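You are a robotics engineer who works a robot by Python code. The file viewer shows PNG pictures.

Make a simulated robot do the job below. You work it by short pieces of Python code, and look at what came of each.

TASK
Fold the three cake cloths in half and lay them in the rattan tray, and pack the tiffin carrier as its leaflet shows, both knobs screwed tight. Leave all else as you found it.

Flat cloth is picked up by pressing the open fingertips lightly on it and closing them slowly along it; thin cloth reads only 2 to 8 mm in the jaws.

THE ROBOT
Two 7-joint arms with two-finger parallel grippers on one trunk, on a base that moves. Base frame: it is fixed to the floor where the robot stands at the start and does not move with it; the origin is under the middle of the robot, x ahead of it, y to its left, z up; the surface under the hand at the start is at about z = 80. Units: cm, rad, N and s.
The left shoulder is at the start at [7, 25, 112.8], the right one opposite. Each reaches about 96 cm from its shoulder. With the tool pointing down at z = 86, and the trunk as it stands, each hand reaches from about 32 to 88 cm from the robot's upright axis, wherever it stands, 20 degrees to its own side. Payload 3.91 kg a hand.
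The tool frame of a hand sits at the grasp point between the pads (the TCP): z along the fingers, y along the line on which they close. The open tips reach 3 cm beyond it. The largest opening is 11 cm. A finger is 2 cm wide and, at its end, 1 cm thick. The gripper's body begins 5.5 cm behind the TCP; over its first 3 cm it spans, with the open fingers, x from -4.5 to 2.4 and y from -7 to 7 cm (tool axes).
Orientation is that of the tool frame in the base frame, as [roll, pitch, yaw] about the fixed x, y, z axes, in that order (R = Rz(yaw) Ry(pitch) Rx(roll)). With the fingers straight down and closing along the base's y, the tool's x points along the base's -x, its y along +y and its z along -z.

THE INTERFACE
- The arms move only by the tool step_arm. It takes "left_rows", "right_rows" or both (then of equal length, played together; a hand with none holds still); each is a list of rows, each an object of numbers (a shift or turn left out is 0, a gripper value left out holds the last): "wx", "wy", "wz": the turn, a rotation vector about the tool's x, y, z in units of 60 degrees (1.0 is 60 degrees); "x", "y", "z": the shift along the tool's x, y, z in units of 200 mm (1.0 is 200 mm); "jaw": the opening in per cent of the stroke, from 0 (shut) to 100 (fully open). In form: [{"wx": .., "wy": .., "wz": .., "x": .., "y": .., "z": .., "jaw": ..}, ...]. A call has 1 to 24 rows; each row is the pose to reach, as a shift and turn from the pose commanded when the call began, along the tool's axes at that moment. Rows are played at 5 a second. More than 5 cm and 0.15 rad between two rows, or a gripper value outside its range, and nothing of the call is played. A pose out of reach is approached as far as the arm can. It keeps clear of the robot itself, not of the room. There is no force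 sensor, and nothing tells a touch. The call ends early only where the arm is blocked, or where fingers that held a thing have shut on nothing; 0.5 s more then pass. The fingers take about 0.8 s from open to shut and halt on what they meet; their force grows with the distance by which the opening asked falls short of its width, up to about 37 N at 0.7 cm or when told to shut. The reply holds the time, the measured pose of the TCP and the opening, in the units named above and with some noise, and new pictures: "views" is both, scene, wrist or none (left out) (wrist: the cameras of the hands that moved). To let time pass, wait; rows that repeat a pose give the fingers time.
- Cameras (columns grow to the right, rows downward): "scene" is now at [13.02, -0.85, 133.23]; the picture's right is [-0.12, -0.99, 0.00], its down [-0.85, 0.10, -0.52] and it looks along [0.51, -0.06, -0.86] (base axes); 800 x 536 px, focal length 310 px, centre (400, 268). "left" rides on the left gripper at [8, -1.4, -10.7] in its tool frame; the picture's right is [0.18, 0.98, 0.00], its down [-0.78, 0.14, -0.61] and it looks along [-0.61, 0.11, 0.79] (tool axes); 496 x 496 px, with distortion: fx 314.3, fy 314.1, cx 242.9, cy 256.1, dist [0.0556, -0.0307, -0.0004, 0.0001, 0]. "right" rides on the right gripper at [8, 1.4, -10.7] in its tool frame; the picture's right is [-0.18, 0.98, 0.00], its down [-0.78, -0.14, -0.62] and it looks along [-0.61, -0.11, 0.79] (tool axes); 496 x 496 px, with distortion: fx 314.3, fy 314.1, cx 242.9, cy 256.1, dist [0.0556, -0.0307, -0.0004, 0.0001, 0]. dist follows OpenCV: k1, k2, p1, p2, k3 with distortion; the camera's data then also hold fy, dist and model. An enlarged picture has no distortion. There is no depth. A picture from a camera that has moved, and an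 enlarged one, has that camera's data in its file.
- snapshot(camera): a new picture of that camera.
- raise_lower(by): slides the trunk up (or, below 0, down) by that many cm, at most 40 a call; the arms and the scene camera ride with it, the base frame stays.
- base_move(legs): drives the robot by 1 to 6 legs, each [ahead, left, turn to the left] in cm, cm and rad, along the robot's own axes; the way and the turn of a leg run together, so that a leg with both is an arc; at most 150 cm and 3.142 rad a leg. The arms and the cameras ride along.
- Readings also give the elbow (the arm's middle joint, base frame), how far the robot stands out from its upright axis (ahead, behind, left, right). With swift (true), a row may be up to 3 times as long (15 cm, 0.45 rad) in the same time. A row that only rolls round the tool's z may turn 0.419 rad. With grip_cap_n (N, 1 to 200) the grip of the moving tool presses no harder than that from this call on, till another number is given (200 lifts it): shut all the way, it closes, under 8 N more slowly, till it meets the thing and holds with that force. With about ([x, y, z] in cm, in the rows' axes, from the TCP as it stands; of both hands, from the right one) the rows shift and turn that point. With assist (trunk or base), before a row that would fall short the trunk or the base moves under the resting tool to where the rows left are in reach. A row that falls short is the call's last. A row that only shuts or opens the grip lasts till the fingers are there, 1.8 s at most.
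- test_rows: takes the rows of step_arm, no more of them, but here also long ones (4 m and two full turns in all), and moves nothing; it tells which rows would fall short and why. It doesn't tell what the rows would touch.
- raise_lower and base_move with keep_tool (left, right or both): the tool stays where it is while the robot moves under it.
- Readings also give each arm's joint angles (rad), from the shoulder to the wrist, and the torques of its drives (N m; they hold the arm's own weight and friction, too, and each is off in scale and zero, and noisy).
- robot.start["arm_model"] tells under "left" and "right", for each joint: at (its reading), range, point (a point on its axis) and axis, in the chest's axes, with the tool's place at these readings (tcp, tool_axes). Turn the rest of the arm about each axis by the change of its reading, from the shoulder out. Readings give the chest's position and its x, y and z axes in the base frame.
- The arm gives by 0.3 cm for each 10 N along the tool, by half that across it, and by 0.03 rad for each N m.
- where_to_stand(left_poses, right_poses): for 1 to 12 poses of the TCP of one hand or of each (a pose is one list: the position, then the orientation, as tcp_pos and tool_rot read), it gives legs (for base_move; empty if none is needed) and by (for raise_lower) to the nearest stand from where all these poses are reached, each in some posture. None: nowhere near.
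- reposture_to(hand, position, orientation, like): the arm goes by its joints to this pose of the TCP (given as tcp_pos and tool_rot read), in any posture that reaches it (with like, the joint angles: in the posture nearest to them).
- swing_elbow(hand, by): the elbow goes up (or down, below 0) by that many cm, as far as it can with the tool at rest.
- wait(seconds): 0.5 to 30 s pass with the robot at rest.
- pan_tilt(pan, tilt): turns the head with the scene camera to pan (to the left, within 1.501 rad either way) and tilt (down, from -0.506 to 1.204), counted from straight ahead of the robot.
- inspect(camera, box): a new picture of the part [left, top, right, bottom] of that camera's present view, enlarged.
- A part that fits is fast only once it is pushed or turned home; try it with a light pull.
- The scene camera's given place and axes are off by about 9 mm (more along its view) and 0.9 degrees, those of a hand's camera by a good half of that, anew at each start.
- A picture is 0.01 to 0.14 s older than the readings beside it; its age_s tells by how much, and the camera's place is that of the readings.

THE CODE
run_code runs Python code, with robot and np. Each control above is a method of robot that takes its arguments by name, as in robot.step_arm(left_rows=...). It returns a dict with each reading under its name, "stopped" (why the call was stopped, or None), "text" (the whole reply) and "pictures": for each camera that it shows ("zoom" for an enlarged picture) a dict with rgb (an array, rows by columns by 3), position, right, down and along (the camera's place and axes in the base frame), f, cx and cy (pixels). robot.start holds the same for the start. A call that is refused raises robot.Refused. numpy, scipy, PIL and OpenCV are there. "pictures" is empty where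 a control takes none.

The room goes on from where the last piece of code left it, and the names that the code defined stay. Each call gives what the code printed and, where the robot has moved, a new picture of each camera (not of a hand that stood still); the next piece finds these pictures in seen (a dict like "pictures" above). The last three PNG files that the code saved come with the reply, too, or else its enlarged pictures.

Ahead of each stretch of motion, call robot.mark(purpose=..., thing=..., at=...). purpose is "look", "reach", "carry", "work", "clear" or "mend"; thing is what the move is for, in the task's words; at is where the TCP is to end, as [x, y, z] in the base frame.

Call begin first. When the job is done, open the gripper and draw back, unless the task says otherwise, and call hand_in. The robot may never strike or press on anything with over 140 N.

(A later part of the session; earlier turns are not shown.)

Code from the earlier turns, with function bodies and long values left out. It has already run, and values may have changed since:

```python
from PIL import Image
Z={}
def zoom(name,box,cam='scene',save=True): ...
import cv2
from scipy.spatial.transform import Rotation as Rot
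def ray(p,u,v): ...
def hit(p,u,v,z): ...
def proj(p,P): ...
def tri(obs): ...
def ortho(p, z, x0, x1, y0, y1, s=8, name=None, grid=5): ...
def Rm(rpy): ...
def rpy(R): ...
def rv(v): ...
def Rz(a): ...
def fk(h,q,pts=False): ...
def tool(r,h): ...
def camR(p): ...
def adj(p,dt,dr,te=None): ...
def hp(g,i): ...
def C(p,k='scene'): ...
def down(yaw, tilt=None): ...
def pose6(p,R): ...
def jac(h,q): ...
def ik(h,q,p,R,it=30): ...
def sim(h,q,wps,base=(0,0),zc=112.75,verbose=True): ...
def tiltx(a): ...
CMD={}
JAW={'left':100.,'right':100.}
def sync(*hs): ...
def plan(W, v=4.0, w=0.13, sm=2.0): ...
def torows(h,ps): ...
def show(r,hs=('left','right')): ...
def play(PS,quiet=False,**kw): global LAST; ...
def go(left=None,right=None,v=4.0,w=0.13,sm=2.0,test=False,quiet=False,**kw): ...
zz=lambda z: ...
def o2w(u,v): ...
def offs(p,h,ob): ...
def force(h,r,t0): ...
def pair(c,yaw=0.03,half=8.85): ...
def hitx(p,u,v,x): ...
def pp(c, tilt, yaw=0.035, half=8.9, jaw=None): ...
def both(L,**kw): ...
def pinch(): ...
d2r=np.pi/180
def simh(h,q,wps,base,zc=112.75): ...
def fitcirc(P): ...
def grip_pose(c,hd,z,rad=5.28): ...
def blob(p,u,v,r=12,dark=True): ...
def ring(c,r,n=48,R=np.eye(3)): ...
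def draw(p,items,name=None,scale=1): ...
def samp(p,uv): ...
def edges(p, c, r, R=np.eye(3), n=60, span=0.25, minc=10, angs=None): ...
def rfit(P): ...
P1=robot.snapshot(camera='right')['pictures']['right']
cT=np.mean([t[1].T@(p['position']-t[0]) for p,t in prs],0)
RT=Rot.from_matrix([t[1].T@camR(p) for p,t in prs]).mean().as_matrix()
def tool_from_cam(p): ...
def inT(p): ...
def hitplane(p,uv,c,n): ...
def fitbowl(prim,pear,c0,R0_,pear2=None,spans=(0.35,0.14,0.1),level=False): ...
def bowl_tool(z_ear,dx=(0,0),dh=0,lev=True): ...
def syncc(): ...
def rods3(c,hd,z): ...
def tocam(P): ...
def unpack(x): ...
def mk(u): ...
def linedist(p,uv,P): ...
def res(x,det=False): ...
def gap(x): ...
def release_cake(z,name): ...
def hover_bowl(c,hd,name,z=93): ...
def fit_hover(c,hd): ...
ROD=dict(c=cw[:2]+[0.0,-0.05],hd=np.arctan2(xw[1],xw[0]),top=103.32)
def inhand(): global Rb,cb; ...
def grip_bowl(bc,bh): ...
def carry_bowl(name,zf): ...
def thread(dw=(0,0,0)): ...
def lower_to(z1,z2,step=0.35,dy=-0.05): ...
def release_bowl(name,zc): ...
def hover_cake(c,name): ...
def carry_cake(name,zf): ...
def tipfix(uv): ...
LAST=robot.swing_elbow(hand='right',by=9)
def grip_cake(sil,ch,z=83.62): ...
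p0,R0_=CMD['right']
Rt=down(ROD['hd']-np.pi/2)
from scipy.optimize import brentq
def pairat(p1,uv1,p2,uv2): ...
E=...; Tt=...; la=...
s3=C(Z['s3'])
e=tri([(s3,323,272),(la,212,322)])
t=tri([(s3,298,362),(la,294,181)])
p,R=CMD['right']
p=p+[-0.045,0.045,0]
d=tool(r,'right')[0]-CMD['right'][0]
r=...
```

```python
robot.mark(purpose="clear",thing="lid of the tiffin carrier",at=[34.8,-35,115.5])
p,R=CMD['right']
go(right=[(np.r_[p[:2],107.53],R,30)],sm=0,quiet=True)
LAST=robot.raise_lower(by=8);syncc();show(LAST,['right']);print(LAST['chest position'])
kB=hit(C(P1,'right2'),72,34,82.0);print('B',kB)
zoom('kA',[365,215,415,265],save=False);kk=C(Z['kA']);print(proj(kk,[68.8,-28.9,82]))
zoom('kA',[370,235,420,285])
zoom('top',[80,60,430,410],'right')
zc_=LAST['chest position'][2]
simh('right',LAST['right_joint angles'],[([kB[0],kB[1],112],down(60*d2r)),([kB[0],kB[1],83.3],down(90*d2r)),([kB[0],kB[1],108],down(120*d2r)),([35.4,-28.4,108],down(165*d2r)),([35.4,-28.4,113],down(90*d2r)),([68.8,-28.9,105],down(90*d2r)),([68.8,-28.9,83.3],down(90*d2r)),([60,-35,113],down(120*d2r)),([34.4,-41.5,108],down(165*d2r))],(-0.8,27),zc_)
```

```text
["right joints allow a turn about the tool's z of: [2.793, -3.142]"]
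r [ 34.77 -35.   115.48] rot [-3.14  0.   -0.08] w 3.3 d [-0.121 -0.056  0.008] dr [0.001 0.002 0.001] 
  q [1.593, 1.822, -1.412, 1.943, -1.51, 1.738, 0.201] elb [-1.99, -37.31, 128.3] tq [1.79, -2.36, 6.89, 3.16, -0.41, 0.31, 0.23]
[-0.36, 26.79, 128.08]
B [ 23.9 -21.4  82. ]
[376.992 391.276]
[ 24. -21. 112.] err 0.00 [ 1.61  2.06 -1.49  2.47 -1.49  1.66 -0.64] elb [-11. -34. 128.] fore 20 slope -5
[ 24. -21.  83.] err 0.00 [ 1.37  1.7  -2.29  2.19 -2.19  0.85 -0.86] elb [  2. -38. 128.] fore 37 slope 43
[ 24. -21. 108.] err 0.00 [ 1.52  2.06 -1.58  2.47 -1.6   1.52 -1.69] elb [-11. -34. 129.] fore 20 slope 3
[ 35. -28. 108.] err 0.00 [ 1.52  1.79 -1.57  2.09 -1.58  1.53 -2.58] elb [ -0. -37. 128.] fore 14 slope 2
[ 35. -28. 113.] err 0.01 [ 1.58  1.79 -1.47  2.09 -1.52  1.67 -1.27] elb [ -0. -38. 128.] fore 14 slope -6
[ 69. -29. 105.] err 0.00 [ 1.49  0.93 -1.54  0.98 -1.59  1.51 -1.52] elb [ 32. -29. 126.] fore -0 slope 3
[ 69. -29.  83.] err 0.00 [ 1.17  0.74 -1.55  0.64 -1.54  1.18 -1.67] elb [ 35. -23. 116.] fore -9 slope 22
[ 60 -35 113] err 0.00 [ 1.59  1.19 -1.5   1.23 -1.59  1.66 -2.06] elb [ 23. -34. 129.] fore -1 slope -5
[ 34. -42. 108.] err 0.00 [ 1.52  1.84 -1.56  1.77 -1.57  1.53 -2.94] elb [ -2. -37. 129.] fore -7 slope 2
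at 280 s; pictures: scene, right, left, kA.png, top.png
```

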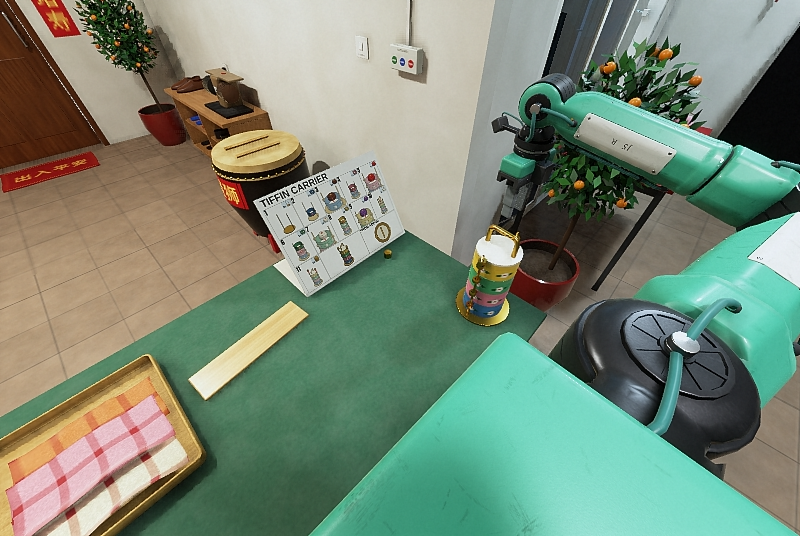

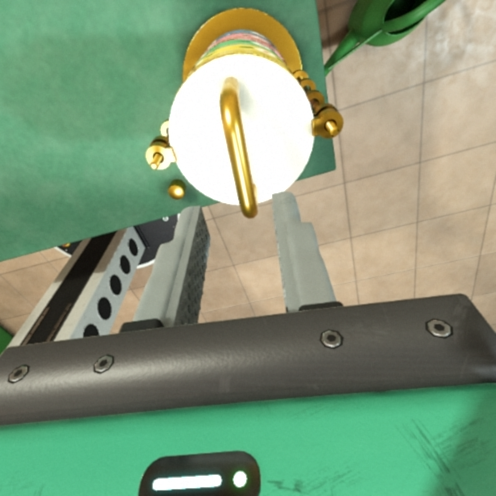

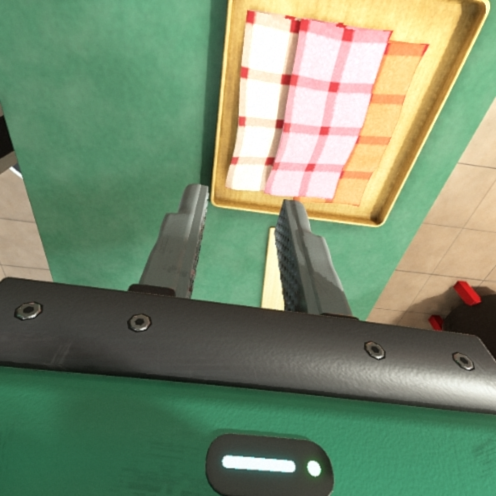

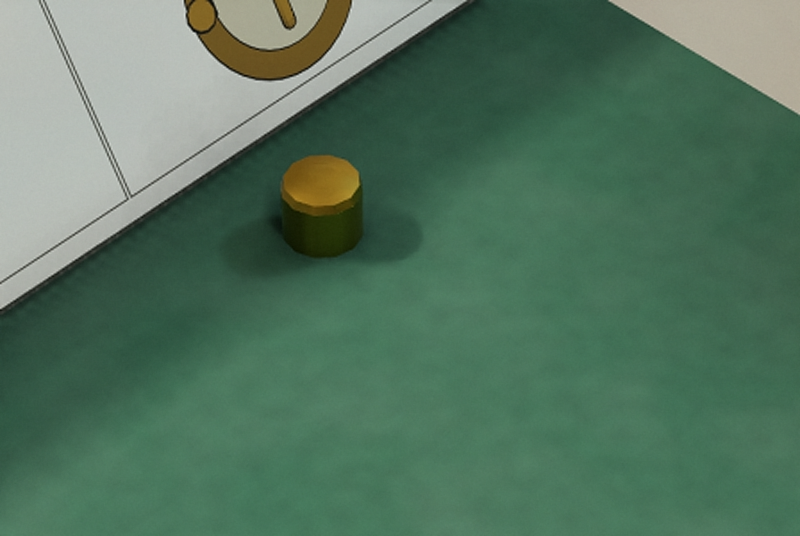

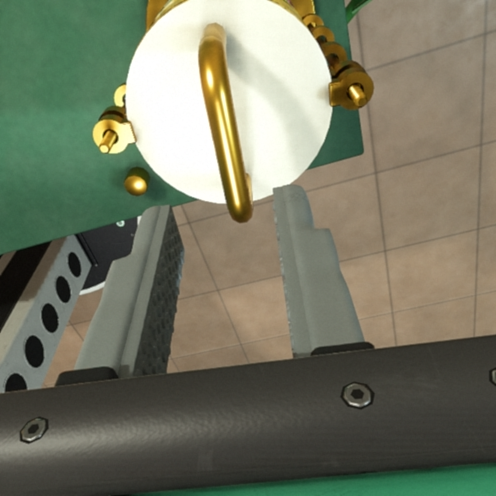

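```python
kA=hit(C(Z['kA']),321,181,82.1);print('A',kA)
kB=tri([(C(P1,'right2'),72,34),(C(Z['top'],'right2'),136,185)]);print(kB);kB=np.array([23.9,-21.4,0])
R100=down(100*d2r)
W=[([30,-28,114.5],down(35*d2r),36),([26,-23.5,106],down(70*d2r)),(kB+zz(97),R100),(kB+zz(89),R100)]
t=go(right=W+[(kB+zz(83.2),R100)],test=True)
if 'every row' in t['text']:
    robot.mark(purpose="reach",thing="first knob",at=[23.9,-21.4,83.2])
    go(right=W,v=3.5,w=0.145,sm=2)
    zoom('kn',[180,110,300,230],'right')
```

```text
A [ 68.628 -28.646  82.1  ]
(array([ 23.734, -21.382,  81.551]), [0.030668453288488776, 0.03066845328849113])
20 every row is in reach
["right joints allow a turn about the tool's z of: [4.363, -1.92]"]
t 284.2 rows 17
r [ 23.79 -21.39  89.02] rot [-3.136  0.     1.744] w 3.89 d [-0.11  0.01  0.02] dr [-0.001  0.006 -0.001] 
  q [1.33, 1.831, -2.08, 2.302, -2.073, 1.0, -1.141] elb [-2.51, -37.2, 129.1] tq [-1.8, 3.0, 3.16, 6.73, -0.54, 0.29, 0.16]
at 284 s; pictures: scene, right, kn.png
```

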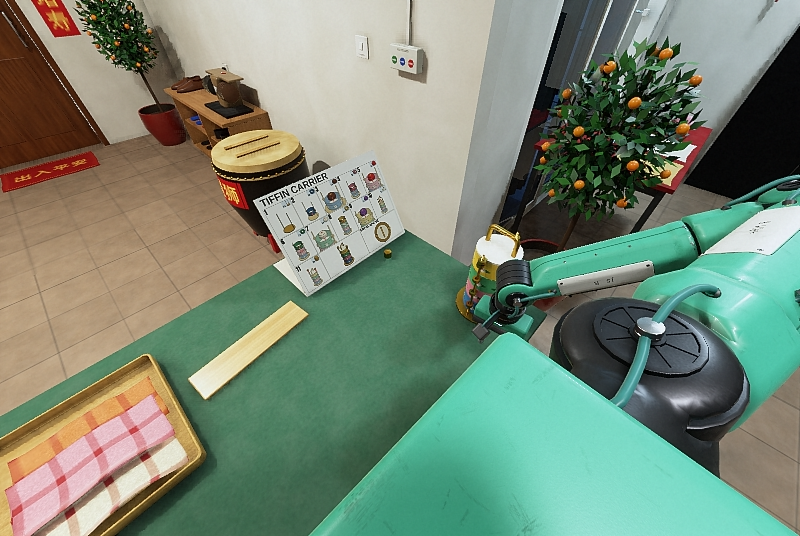

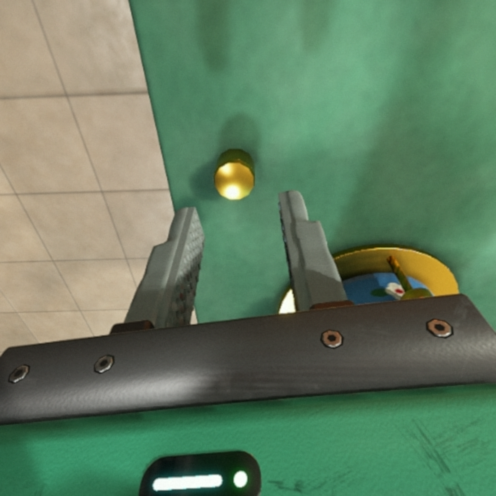

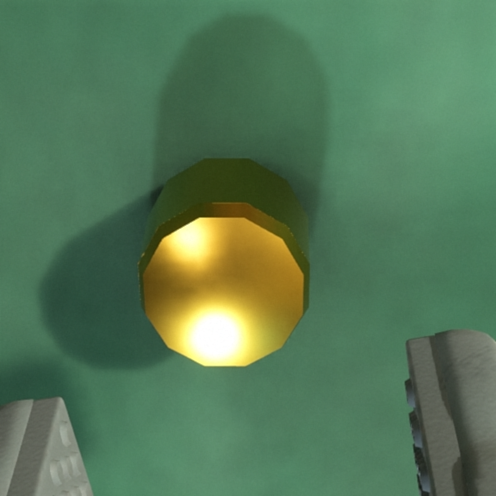

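```python
kn=C(Z['kn'],'right2');V=[(200,217),(243,217),(283,239),(304,274),(303,313),(281,347),(244,367),(203,366),(165,346),(144,313),(143,274),(163,238)]
def knobfit(kn,V,z):
    P=np.array([hit(kn,*v,z) for v in V]);c,r,_=fitcirc(P);a=np.arctan2(P[:,1]-c[1],P[:,0]-c[0]);ph=np.angle(np.exp(12j*a).mean())/12
    return c,r,(ph/d2r+15)%30
for z in (81.7,81.9,82.1,82.3):
    c,r,fl=knobfit(kn,V,z);b=hit(kn,227,159,79.92);print(z,c,r,'flat normal',fl,'bottom edge dist',np.linalg.norm(b[:2]-c),'side halfwidth',np.linalg.norm(hit(kn,138,270,z-.15)-hit(kn,310,270,z-.15))/2)
```

```text
81.7 [ 23.415 -21.566] 1.210722327670821 flat normal 29.371915027659213 bottom edge dist 1.35816195826306 side halfwidth 1.2526709108841314
81.9 [ 23.424 -21.472] 1.1970367273699836 flat normal 29.371915027659234 bottom edge dist 1.26391182753874 side halfwidth 1.2386301716925068
82.1 [ 23.433 -21.378] 1.1833511270690007 flat normal 29.37191502765921 bottom edge dist 1.1697006218779282 side halfwidth 1.224589432500886
82.3 [ 23.441 -21.284] 1.1696655267684992 flat normal 29.371915027659185 bottom edge dist 1.075538570187404 side halfwidth 1.2105486933092633
at 284 s; pictures: none, as the robot has not moved
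```

```python
kB=np.array([23.43,-21.4,0]);Rk=down(119.4*d2r);syncc()
go(right=[(kB+zz(86),Rk),(kB+zz(83.2),Rk,32)],v=[1.6,1.3],sm=1.5)
go(right=[(None,None,0)],sm=0,grip_cap_n=200)
zoom('kn',[180,150,300,270],'right');KG=tool_from_cam(Z['kn']);print(KG[0])
```

```text
["right joints allow a turn about the tool's z of: [4.363, -1.571]"]
t 286.0 rows 7
r [ 23.41 -21.45  83.13] rot [ 3.141 -0.002  2.089] w 3.5 d [-0.02 -0.05 -0.07] dr [0.002 0.    0.005] 
  q [1.267, 1.702, -2.199, 2.199, -2.204, 0.833, -1.358] elb [2.31, -38.0, 127.99] tq [-0.13, 4.44, 2.17, 7.2, -0.48, 0.26, 0.23]
["right joints allow a turn about the tool's z of: [4.363, -1.571]"]
t 286.8 rows 2
r [ 23.39 -21.46  83.14] rot [-3.14  -0.003  2.089] w 2.51 d [-0.04 -0.06 -0.06] dr [0.002 0.003 0.005] 
  q [1.265, 1.702, -2.197, 2.197, -2.201, 0.834, -1.361] elb [2.31, -38.0, 127.99] tq [-0.33, 3.83, 2.37, 7.17, -0.45, 0.17, 0.19]
[ 23.428 -21.475  83.171]
at 287 s; pictures: scene, right, kn.png
```

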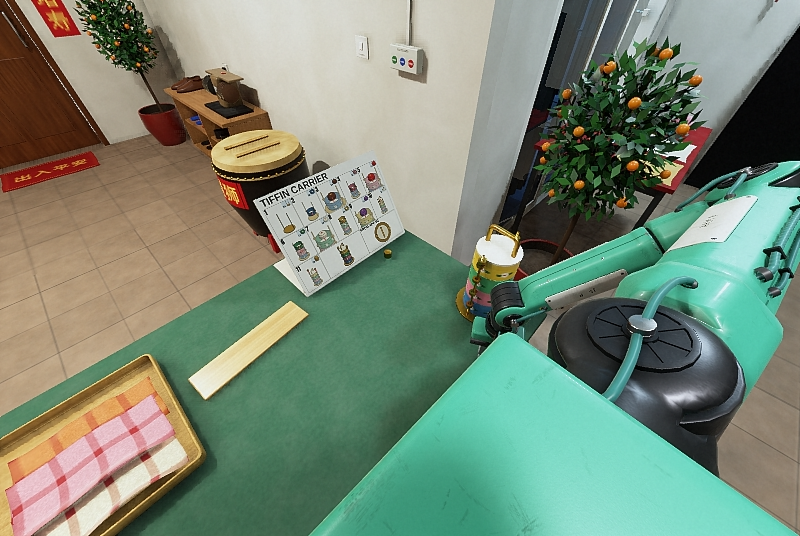

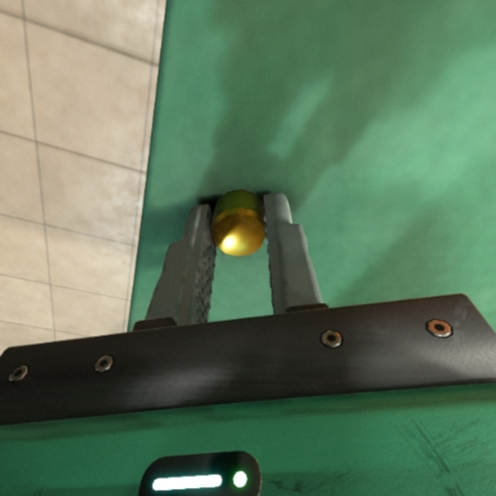

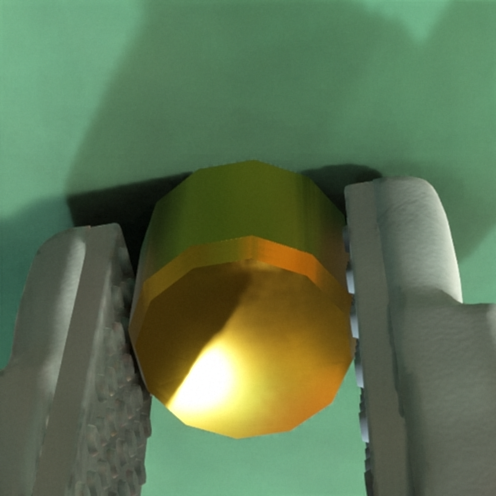

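```python
def inT2(p):
    q=dict(p);q['position']=cT;q['right'],q['down'],q['along']=RT.T;return C(q,'right2')
V=[(249,260),(298,275),(335,303),(352,346),(335,394),(291,427),(238,439),(188,425),(151,393),(139,344),(159,299),(198,269)]
for z in (0.9,1.1,1.3):
    c,r,fl=knobfit(inT2(Z['kn']),V,z);print(z,c,r,fl)
tp=C(Z['top'],'right2');print(hit(tp,105,149,103.28),hit(tp,356,99,103.28))
robot.mark(purpose="carry",thing="first knob",at=[35.35,-28.4,106.6])
syncc();p0,R0_=CMD['right'];R170=down(172*d2r)
W=[(p0+zz(10),R0_),([26.5,-23,107],down(145*d2r)),([31,-26,110.5],down(163*d2r)),([35.35,-28.4,109.6],R170)]
t=go(right=W,test=True)
if 'every row' in t['text']:
    go(right=W,v=[3,3.5,3,2.2],w=0.145,sm=2)
    zoom('kn',[170,130,310,270],'right');zoom('s3',[465,215,515,275])
```

```text
0.9 [0.341 0.088] 1.1195465081141893 27.51285532295345
1.1 [0.205 0.06 ] 1.1394399744756816 27.512855322953435
1.3 [0.069 0.031] 1.1593334408371743 27.512855322953435
[ 35.377 -28.405 103.28 ] [ 34.608 -41.262 103.28 ]
12 every row is in reach
["right joints allow a turn about the tool's z of: [5.585, -0.175]"]
t 290.0 rows 14
r [ 35.05 -28.42 109.68] rot [3.14  0.007 3.002] w 2.51 d [-0.3  -0.02  0.08] dr [ 0.001 -0.007  0.   ] 
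  q [1.407, 1.81, -1.414, 2.114, -1.543, 1.539, -2.7] elb [-1.3, -37.4, 129.61] tq [1.85, 1.56, 6.19, 3.53, -0.57, 0.38, 0.18]
at 290 s; pictures: scene, right, kn.png, s3.png
```

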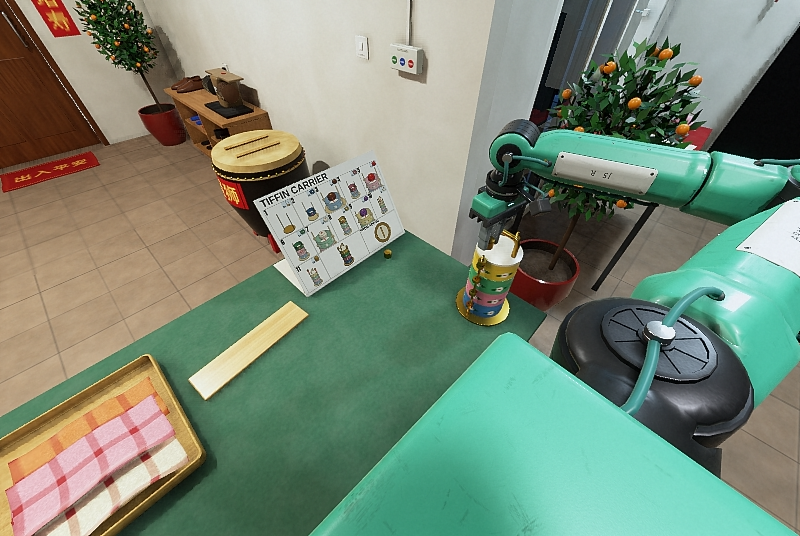

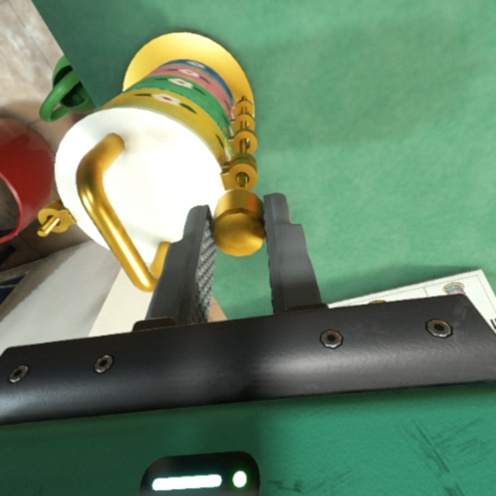

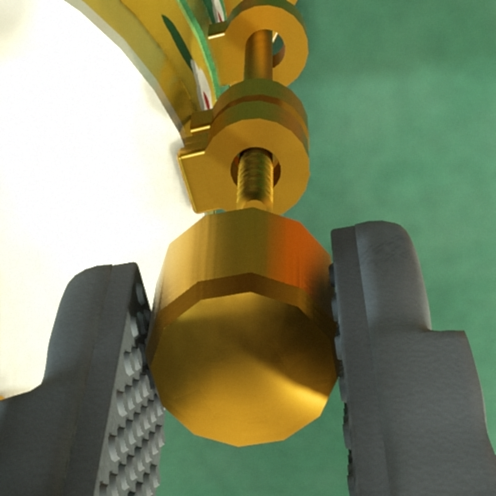

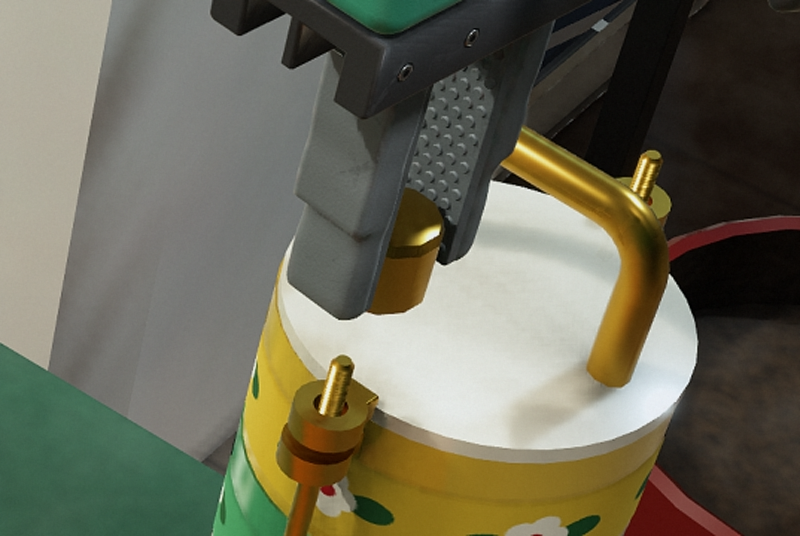

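```python
kt=inT2(Z['kn']);t_,R_=tool_from_cam(Z['kn']);print(t_)
for z in (3.15,3.25,3.35): print(z,[hit(kt,*uv,z) for uv in [(254,208),(208,215),(300,224),(170,243)]])
zt=t_[2]-103.28
print('rod tip',hit(kt,254,214,zt),'rod at ear',hit(kt,256,165,zt+1.66))
kc=np.array([0.12,0.05,0])
items=[(ring(kc+zz(3.25),1.25,36),(255,0,0)),(ring(kc+zz(1.2),1.15,36),(255,0,0))]
rw=np.array([35.36,-28.4,103.28]);rt=R_.T@(rw-t_);print('rod told',rt)
items+=[(ring(rt,.3,16),(0,0,255)),(ring(rt+zz(1.66),.3,16),(0,0,255))]
a=draw(kt,items,scale=1.5);Image.fromarray(a).save('o.png')
s3=C(Z['s3']);toW=lambda P:P@R_.T+t_
draw(s3,[(toW(P),c) for P,c in items],'o2')
print(hit(s3,343,361,103.26))
```

```text
[ 35.135 -28.462 109.687]
3.15 [array([1.406, 0.381, 3.15 ]), array([ 1.413, -0.238,  3.15 ]), array([1.069, 0.943, 3.15 ]), array([ 1.097, -0.828,  3.15 ])]
3.25 [array([1.357, 0.371, 3.25 ]), array([ 1.364, -0.252,  3.25 ]), array([1.018, 0.937, 3.25 ]), array([ 1.046, -0.846,  3.25 ])]
3.35 [array([1.308, 0.362, 3.35 ]), array([ 1.316, -0.266,  3.35 ]), array([0.967, 0.932, 3.35 ]), array([ 0.995, -0.865,  3.35 ])]
rod tip [-0.285  0.047  6.407] rod at ear [-0.182  0.088  8.067]
rod told [-0.169  0.096  6.408]
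[ 35.276 -28.34  103.26 ]
at 290 s; pictures: o.png, o2.png
```

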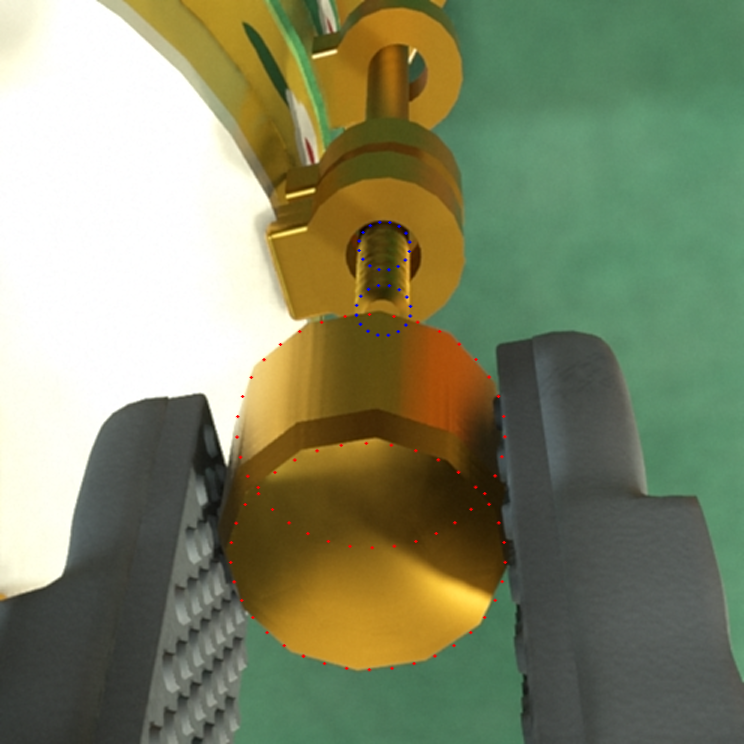

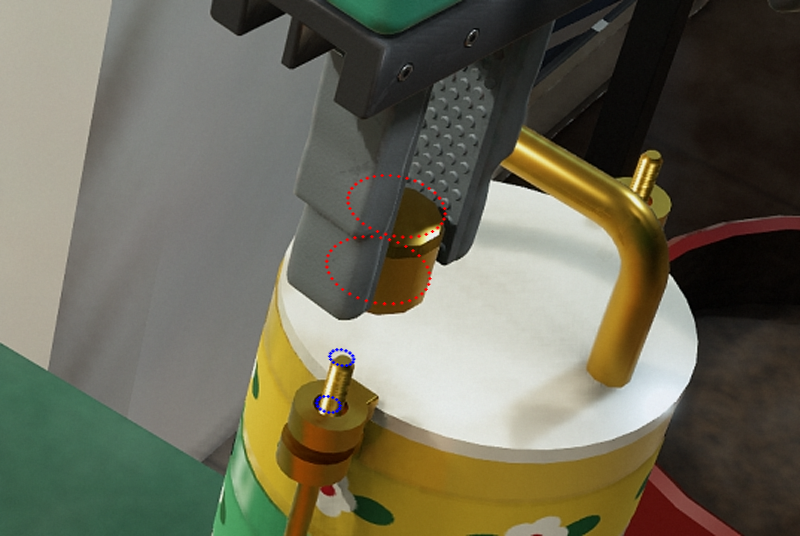

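```python
syncc();t_,R_=CMD['right'];kc=np.array([0.1,0.05,0]);rw=t_+R_@np.array([-0.2,0.06,6.41]);print(rw)
AX=rw[:2].copy()
def kpose(hd,z):
    R=down(hd);return np.r_[AX,z]-R@kc,R
go(right=[kpose(172*d2r,108.3),kpose(172*d2r,107.0)],v=1.0,sm=1)
zoom('kn',[170,130,310,270],'right');zoom('s3',[465,225,515,280])
kt=inT2(Z['kn']);t_,R_=tool_from_cam(Z['kn']);zt=t_[2]-103.28
Image.fromarray(draw(kt,[(ring(kc+zz(3.3),1.25,36),(255,0,0)),(ring(kc+zz(zt+1.66),.3,16),(0,0,255)),(ring(kc+zz(zt+1.66),.958,30),(0,0,255))],scale=1.5)).save('kn.png')
```

```text
[ 35.386 -28.44  103.278]
["right joints allow a turn about the tool's z of: [5.585, -0.175]"]
t 291.3 rows 4
r [ 35.36 -28.5  107.01] rot [3.135 0.    3.   ] w 2.51 d [-0.118  0.004  0.01 ] dr [ 0.007 -0.001 -0.002] 
  q [1.367, 1.796, -1.457, 2.098, -1.569, 1.47, -2.7] elb [-0.67, -37.51, 129.69] tq [1.95, 2.58, 5.73, 3.17, -0.49, 0.19, 0.14]
at 291 s; pictures: scene, right, s3.png, kn.png
```

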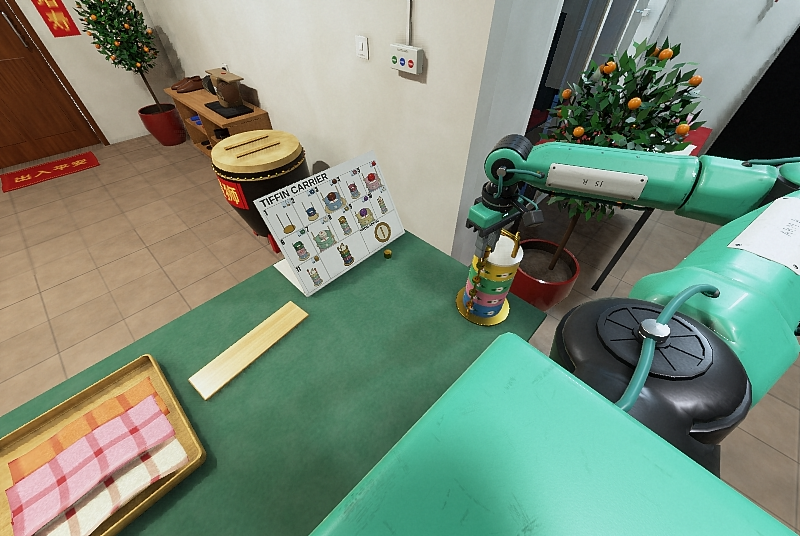

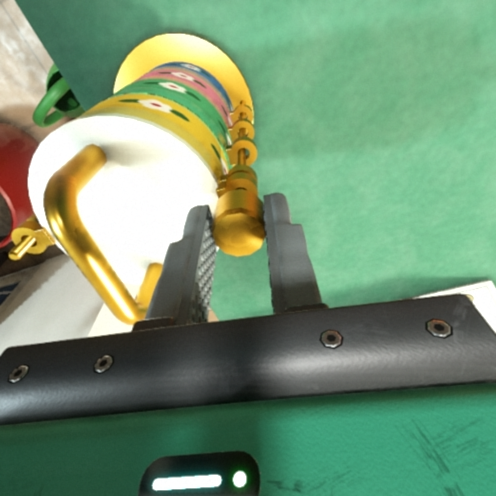

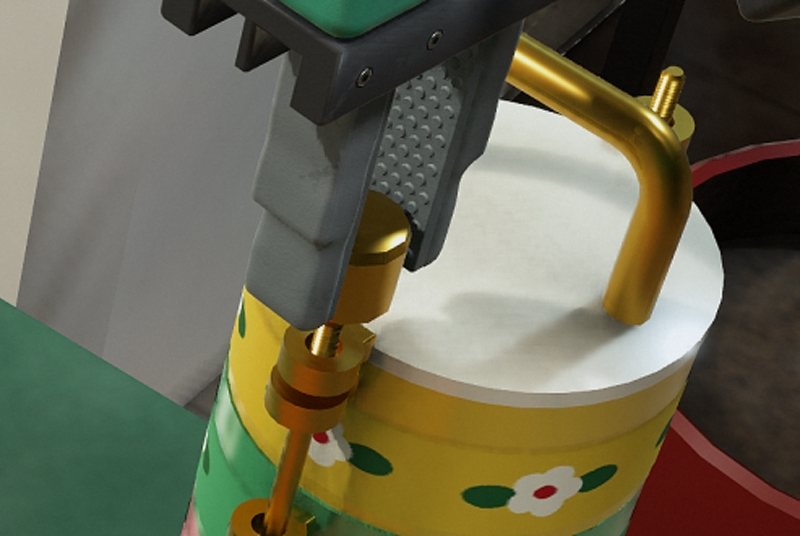

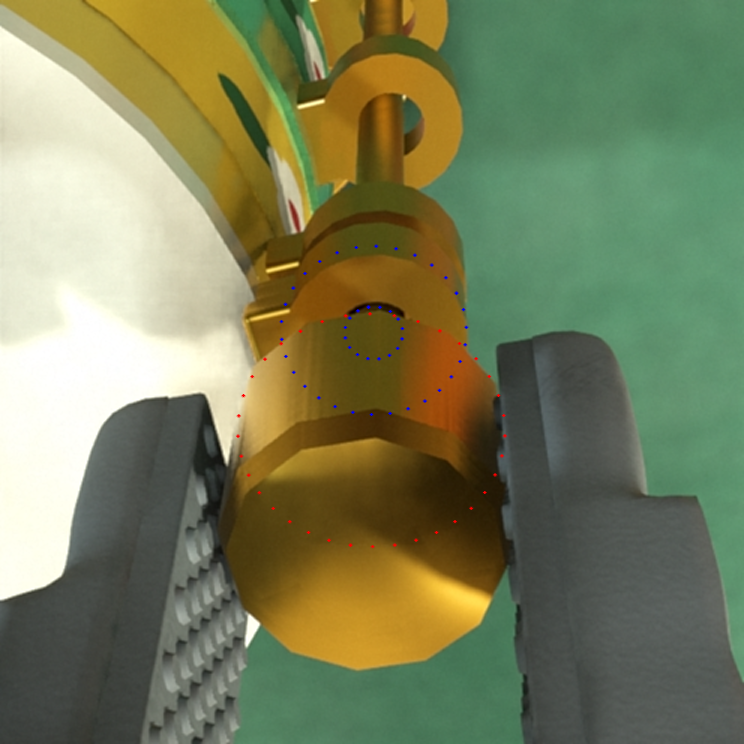

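```python
syncc();t_,R_=CMD['right'];AX=(t_+R_@kc)[:2];print(AX)
t0={'right':np.array(LAST['right_joint torques'])};z=106.35
while True:
    r=go(right=[kpose(172*d2r,z)],v=0.35,sm=0,quiet=True);zm=r['right_tcp_pos'][2];print(z,r['right_tcp_pos'],force('right',r,t0['right']))
    if zm-z>0.17 or z<105.2: break
    z-=0.3
zoom('s3',[465,225,515,280]);zoom('kn',[170,130,310,270],'right')
```

```text
[ 35.345 -28.486]
["right joints allow a turn about the tool's z of: [5.585, -0.175]"]
106.35 [35.44, -28.48, 106.8] [-0.474 -1.764  9.25 ]
at 292 s; pictures: scene, s3.png, kn.png
```

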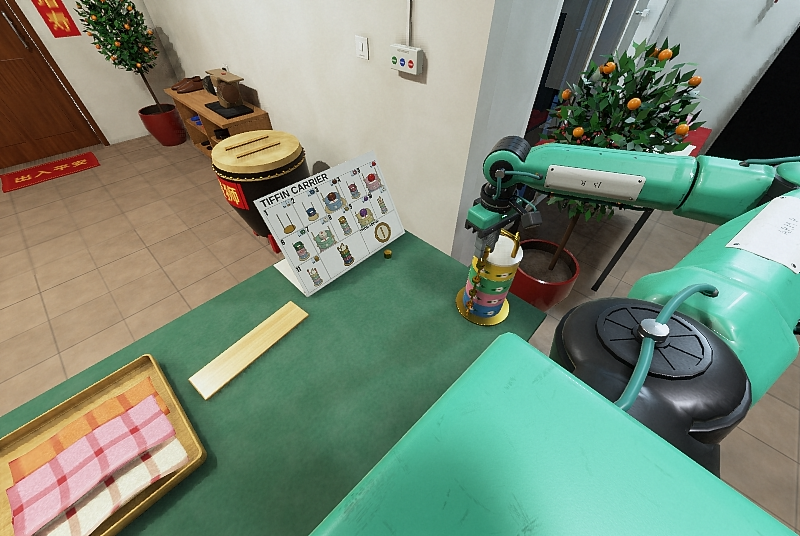

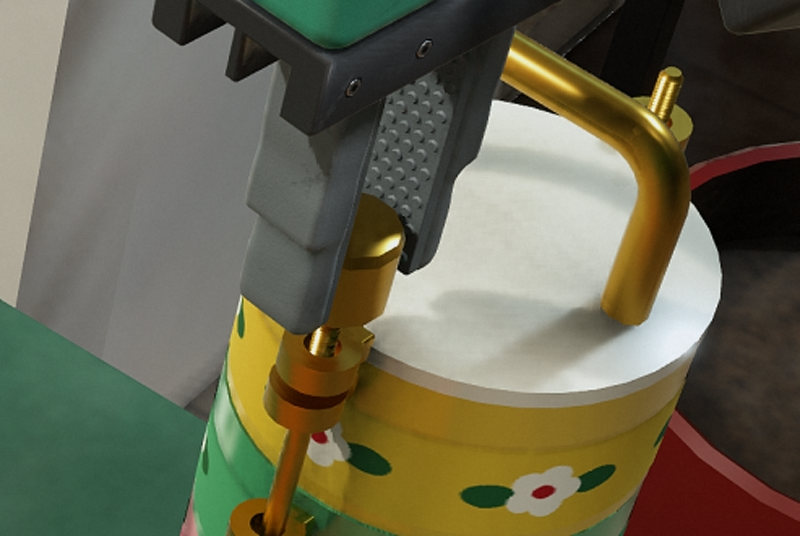

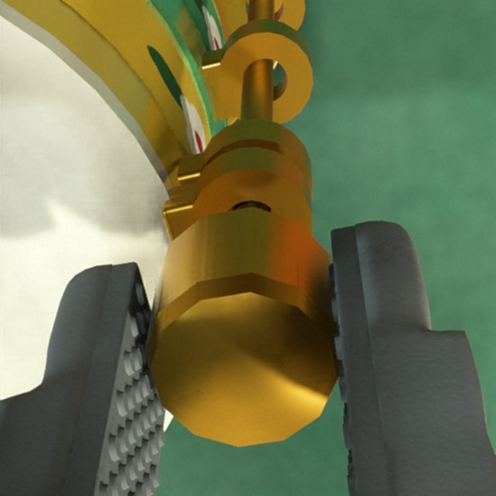

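```python
def knobcheck(name='kn'):
    zoom('kz',[205,150,285,230],'right',save=False);kt=inT2(Z['kz']);t_,R_=tool_from_cam(Z['kz']);ze=t_[2]-101.62
    print('told',t_,'knob axis',(t_+R_@kc)[:2],'ear depth',ze)
    Image.fromarray(draw(kt,[(ring(kc+zz(3.35),1.25,36),(255,0,0)),(ring(kc+zz(ze),.3,16),(0,0,255)),(ring(kc+zz(ze),.958,30),(0,0,255))],scale=1.5)).save(name+'.png');return kt,ze
kt,ze=knobcheck()
```

```text
told [ 35.504 -28.509 106.819] knob axis [ 35.412 -28.445] ear depth 5.198872352466978
at 292 s; pictures: kn.png
```

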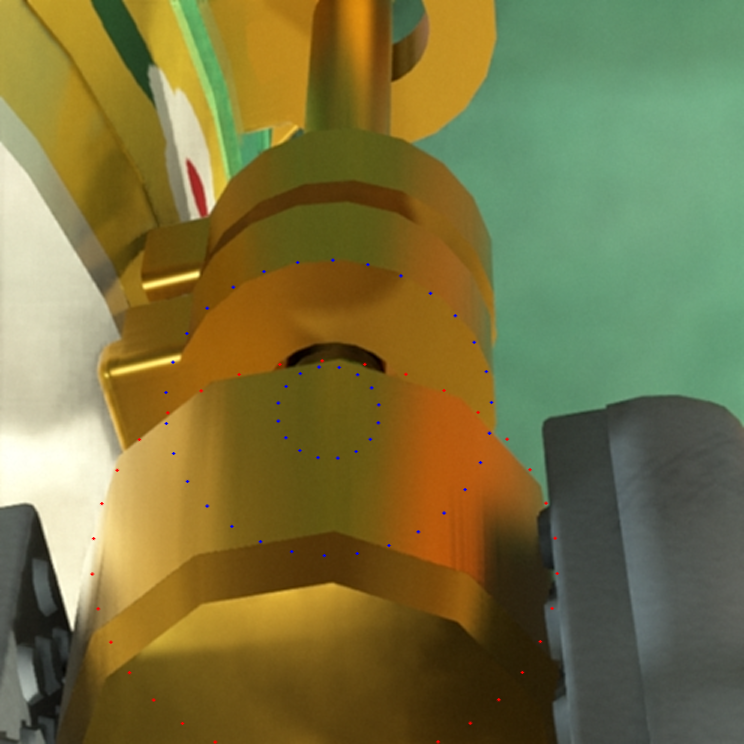

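```python
kc=np.array([0.02,0.03,0])
t_,R_=tool_from_cam(Z['kz']);rod_w=(t_+R_@np.array([0.17,0.07,0]))[:2];print(rod_w)
pc,Rc=CMD['right'];off=(pc-t_)*[1,1,0];print('cmd-told',off)
AX=rod_w+off[:2]
go(right=[kpose(172*d2r,106.95)],v=0.6,sm=0,quiet=True)
t0={'right':np.array(LAST['right_joint torques'])}
r=go(right=[kpose(172*d2r,106.4)],v=0.3,sm=0);print(force('right',r,t0['right']))
kt,ze=knobcheck()
```

```text
[ 35.346 -28.415]
cmd-told [-0.067 -0.041 -0.   ]
["right joints allow a turn about the tool's z of: [5.585, -0.175]"]
["right joints allow a turn about the tool's z of: [5.585, -0.175]"]
t 293.6 rows 2
r [ 35.24 -28.44 106.4 ] rot [-3.138  0.     3.   ] w 2.51 d [-0.054  0.049 -0.   ] dr [-0.004  0.001 -0.002] 
  q [1.353, 1.796, -1.463, 2.105, -1.588, 1.457, -2.691] elb [-0.7, -37.5, 129.8] tq [1.75, 3.36, 6.19, 3.97, -0.6, 0.21, 0.26]
[ 2.925 -0.377 -0.813]
told [ 35.33  -28.488 106.399] knob axis [ 35.315 -28.455] ear depth 4.778563695377727
at 294 s; pictures: scene, right, kn.png
```

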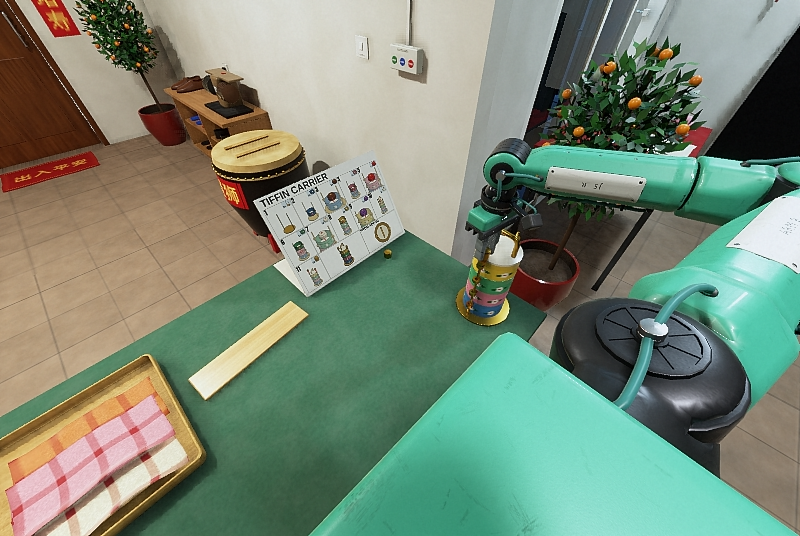

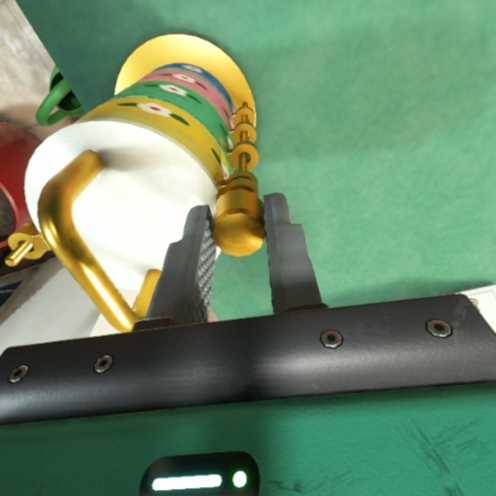

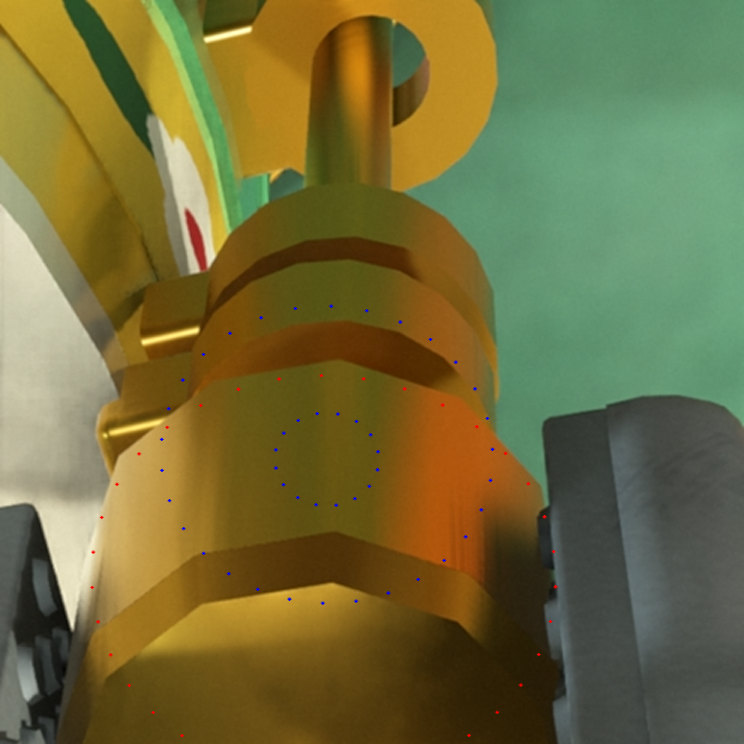

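```python
z=106.05
while True:
    r=go(right=[kpose(172*d2r,z)],v=0.4,sm=0,quiet=True);zm=r['right_tcp_pos'][2];print(z,r['right_tcp_pos'],force('right',r,t0['right']))
    if zm-z>0.15 or z<105.1: break
    z-=0.35
zoom('s3',[465,225,515,280])
```

```text
["right joints allow a turn about the tool's z of: [5.585, -0.175]"]
106.05 [35.25, -28.45, 106.06] [ 2.079 -0.83   0.12 ]
["right joints allow a turn about the tool's z of: [5.585, -0.175]"]
105.7 [35.3, -28.44, 105.71] [ 1.107 -0.469  0.213]
["right joints allow a turn about the tool's z of: [5.585, -0.175]"]
105.35000000000001 [35.24, -28.39, 105.5] [ 0.244 -0.552  2.536]
["right joints allow a turn about the tool's z of: [5.585, -0.175]"]
105.00000000000001 [35.24, -28.38, 105.5] [-0.773 -2.468 13.373]
at 296 s; pictures: scene, right, s3.png
```

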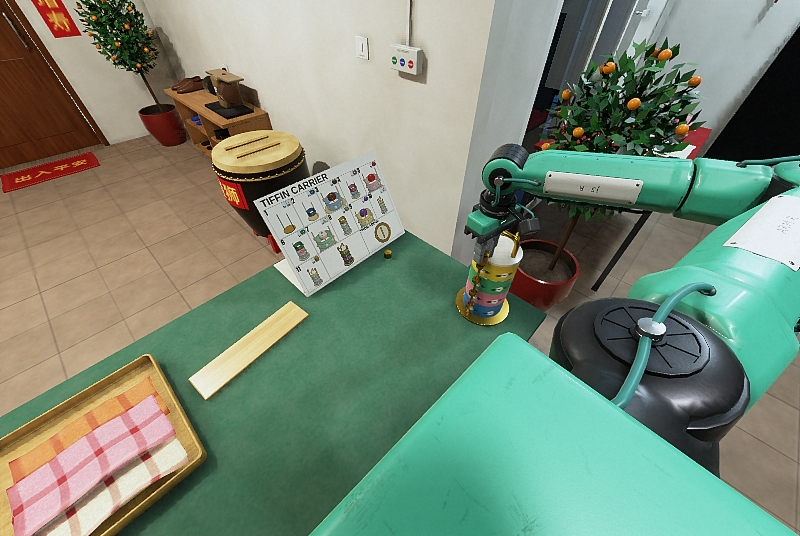

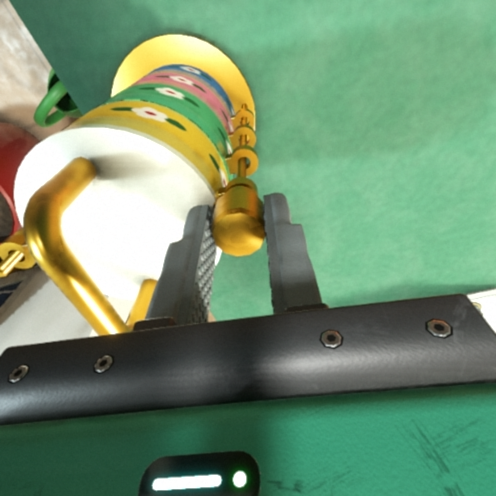

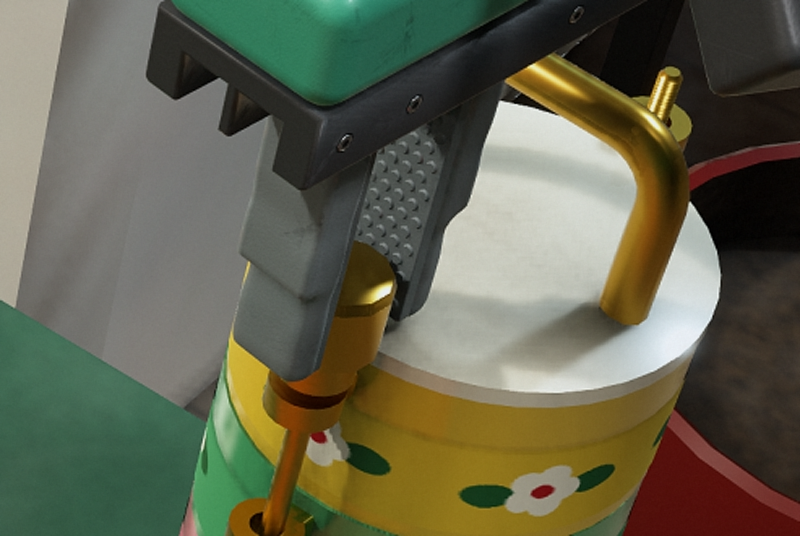

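```python
robot.mark(purpose="work",thing="first knob",at=[35.3,-28.45,105.1])
HD=172*d2r
def watch():
    p=robot.inspect(camera='scene',box=[450,270,520,335])['pictures']['zoom'];return p
REF=watch()
def shift_of(p):
    # motion of the carrier's lower part against the first picture, in pixels of the zoom (told camera motion taken out)
    a=cv2.cvtColor(REF['rgb'],cv2.COLOR_RGB2GRAY);b=cv2.cvtColor(p['rgb'],cv2.COLOR_RGB2GRAY);out=[]
    for P in WP:
        u,v=proj(C(REF),P).astype(int);u2,v2=proj(C(p),P);T_=a[v-25:v+25,u-25:u+25];m=cv2.matchTemplate(b,T_,cv2.TM_CCOEFF_NORMED);_,sc,_,loc=cv2.minMaxLoc(m)
        u0,v0=proj(C(REF),P);out.append((round(loc[0]+25-u-(u2-u0)),round(loc[1]+25-v-(v2-v0)),round(sc,2)))
    return out
WP=[[35.3,-28.4,85.2],[30.7,-31.4,83.2],[30.7,-31.4,88.2]]
def turn(da,z,n=None):
    global HD
    n=n or int(np.ceil(abs(da)/0.14));z0=CMD['right'][0][2]
    PS=[kpose(HD+da*k/n,z0+(z-z0)*min(1,k/min(n,3)))+(JAW['right'],) for k in range(1,n+1)];HD+=da
    r=play({'right':PS},quiet=True);p,R=tool(r,'right')
    print('hd %.0f'%(HD/d2r),'cmdz',z,'pos',p,'lag %.3f'%Rot.from_matrix(R@CMD['right'][1].T).as_rotvec()[2],'j7',r['right_joint angles'][6],'tq7',r['right_joint torques'][6],'w',r['right_gripper_width'],'F',force('right',r,t0['right']).round(1),shift_of(watch()))
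    return r
r=turn(-1.12,105.2)
zoom('s3',[465,225,515,280]);zoom('kn',[170,130,310,270],'right');Image.fromarray(draw(C(REF),[(np.array(WP),(255,0,0))])).save('o.png')
```

```text
["right joints allow a turn about the tool's z of: [4.538, -1.396]"]
hd 108 cmdz 105.2 pos [ 35.24 -28.41 105.49] lag 0.003 j7 -1.576 tq7 0.21 w 2.51 F [ 0.3 -1.1  7.2] [(0, 0, 0.97), (0, 0, 1.0), (0, 0, 0.99)]
at 298 s; pictures: scene, right, s3.png, kn.png, o.png
```

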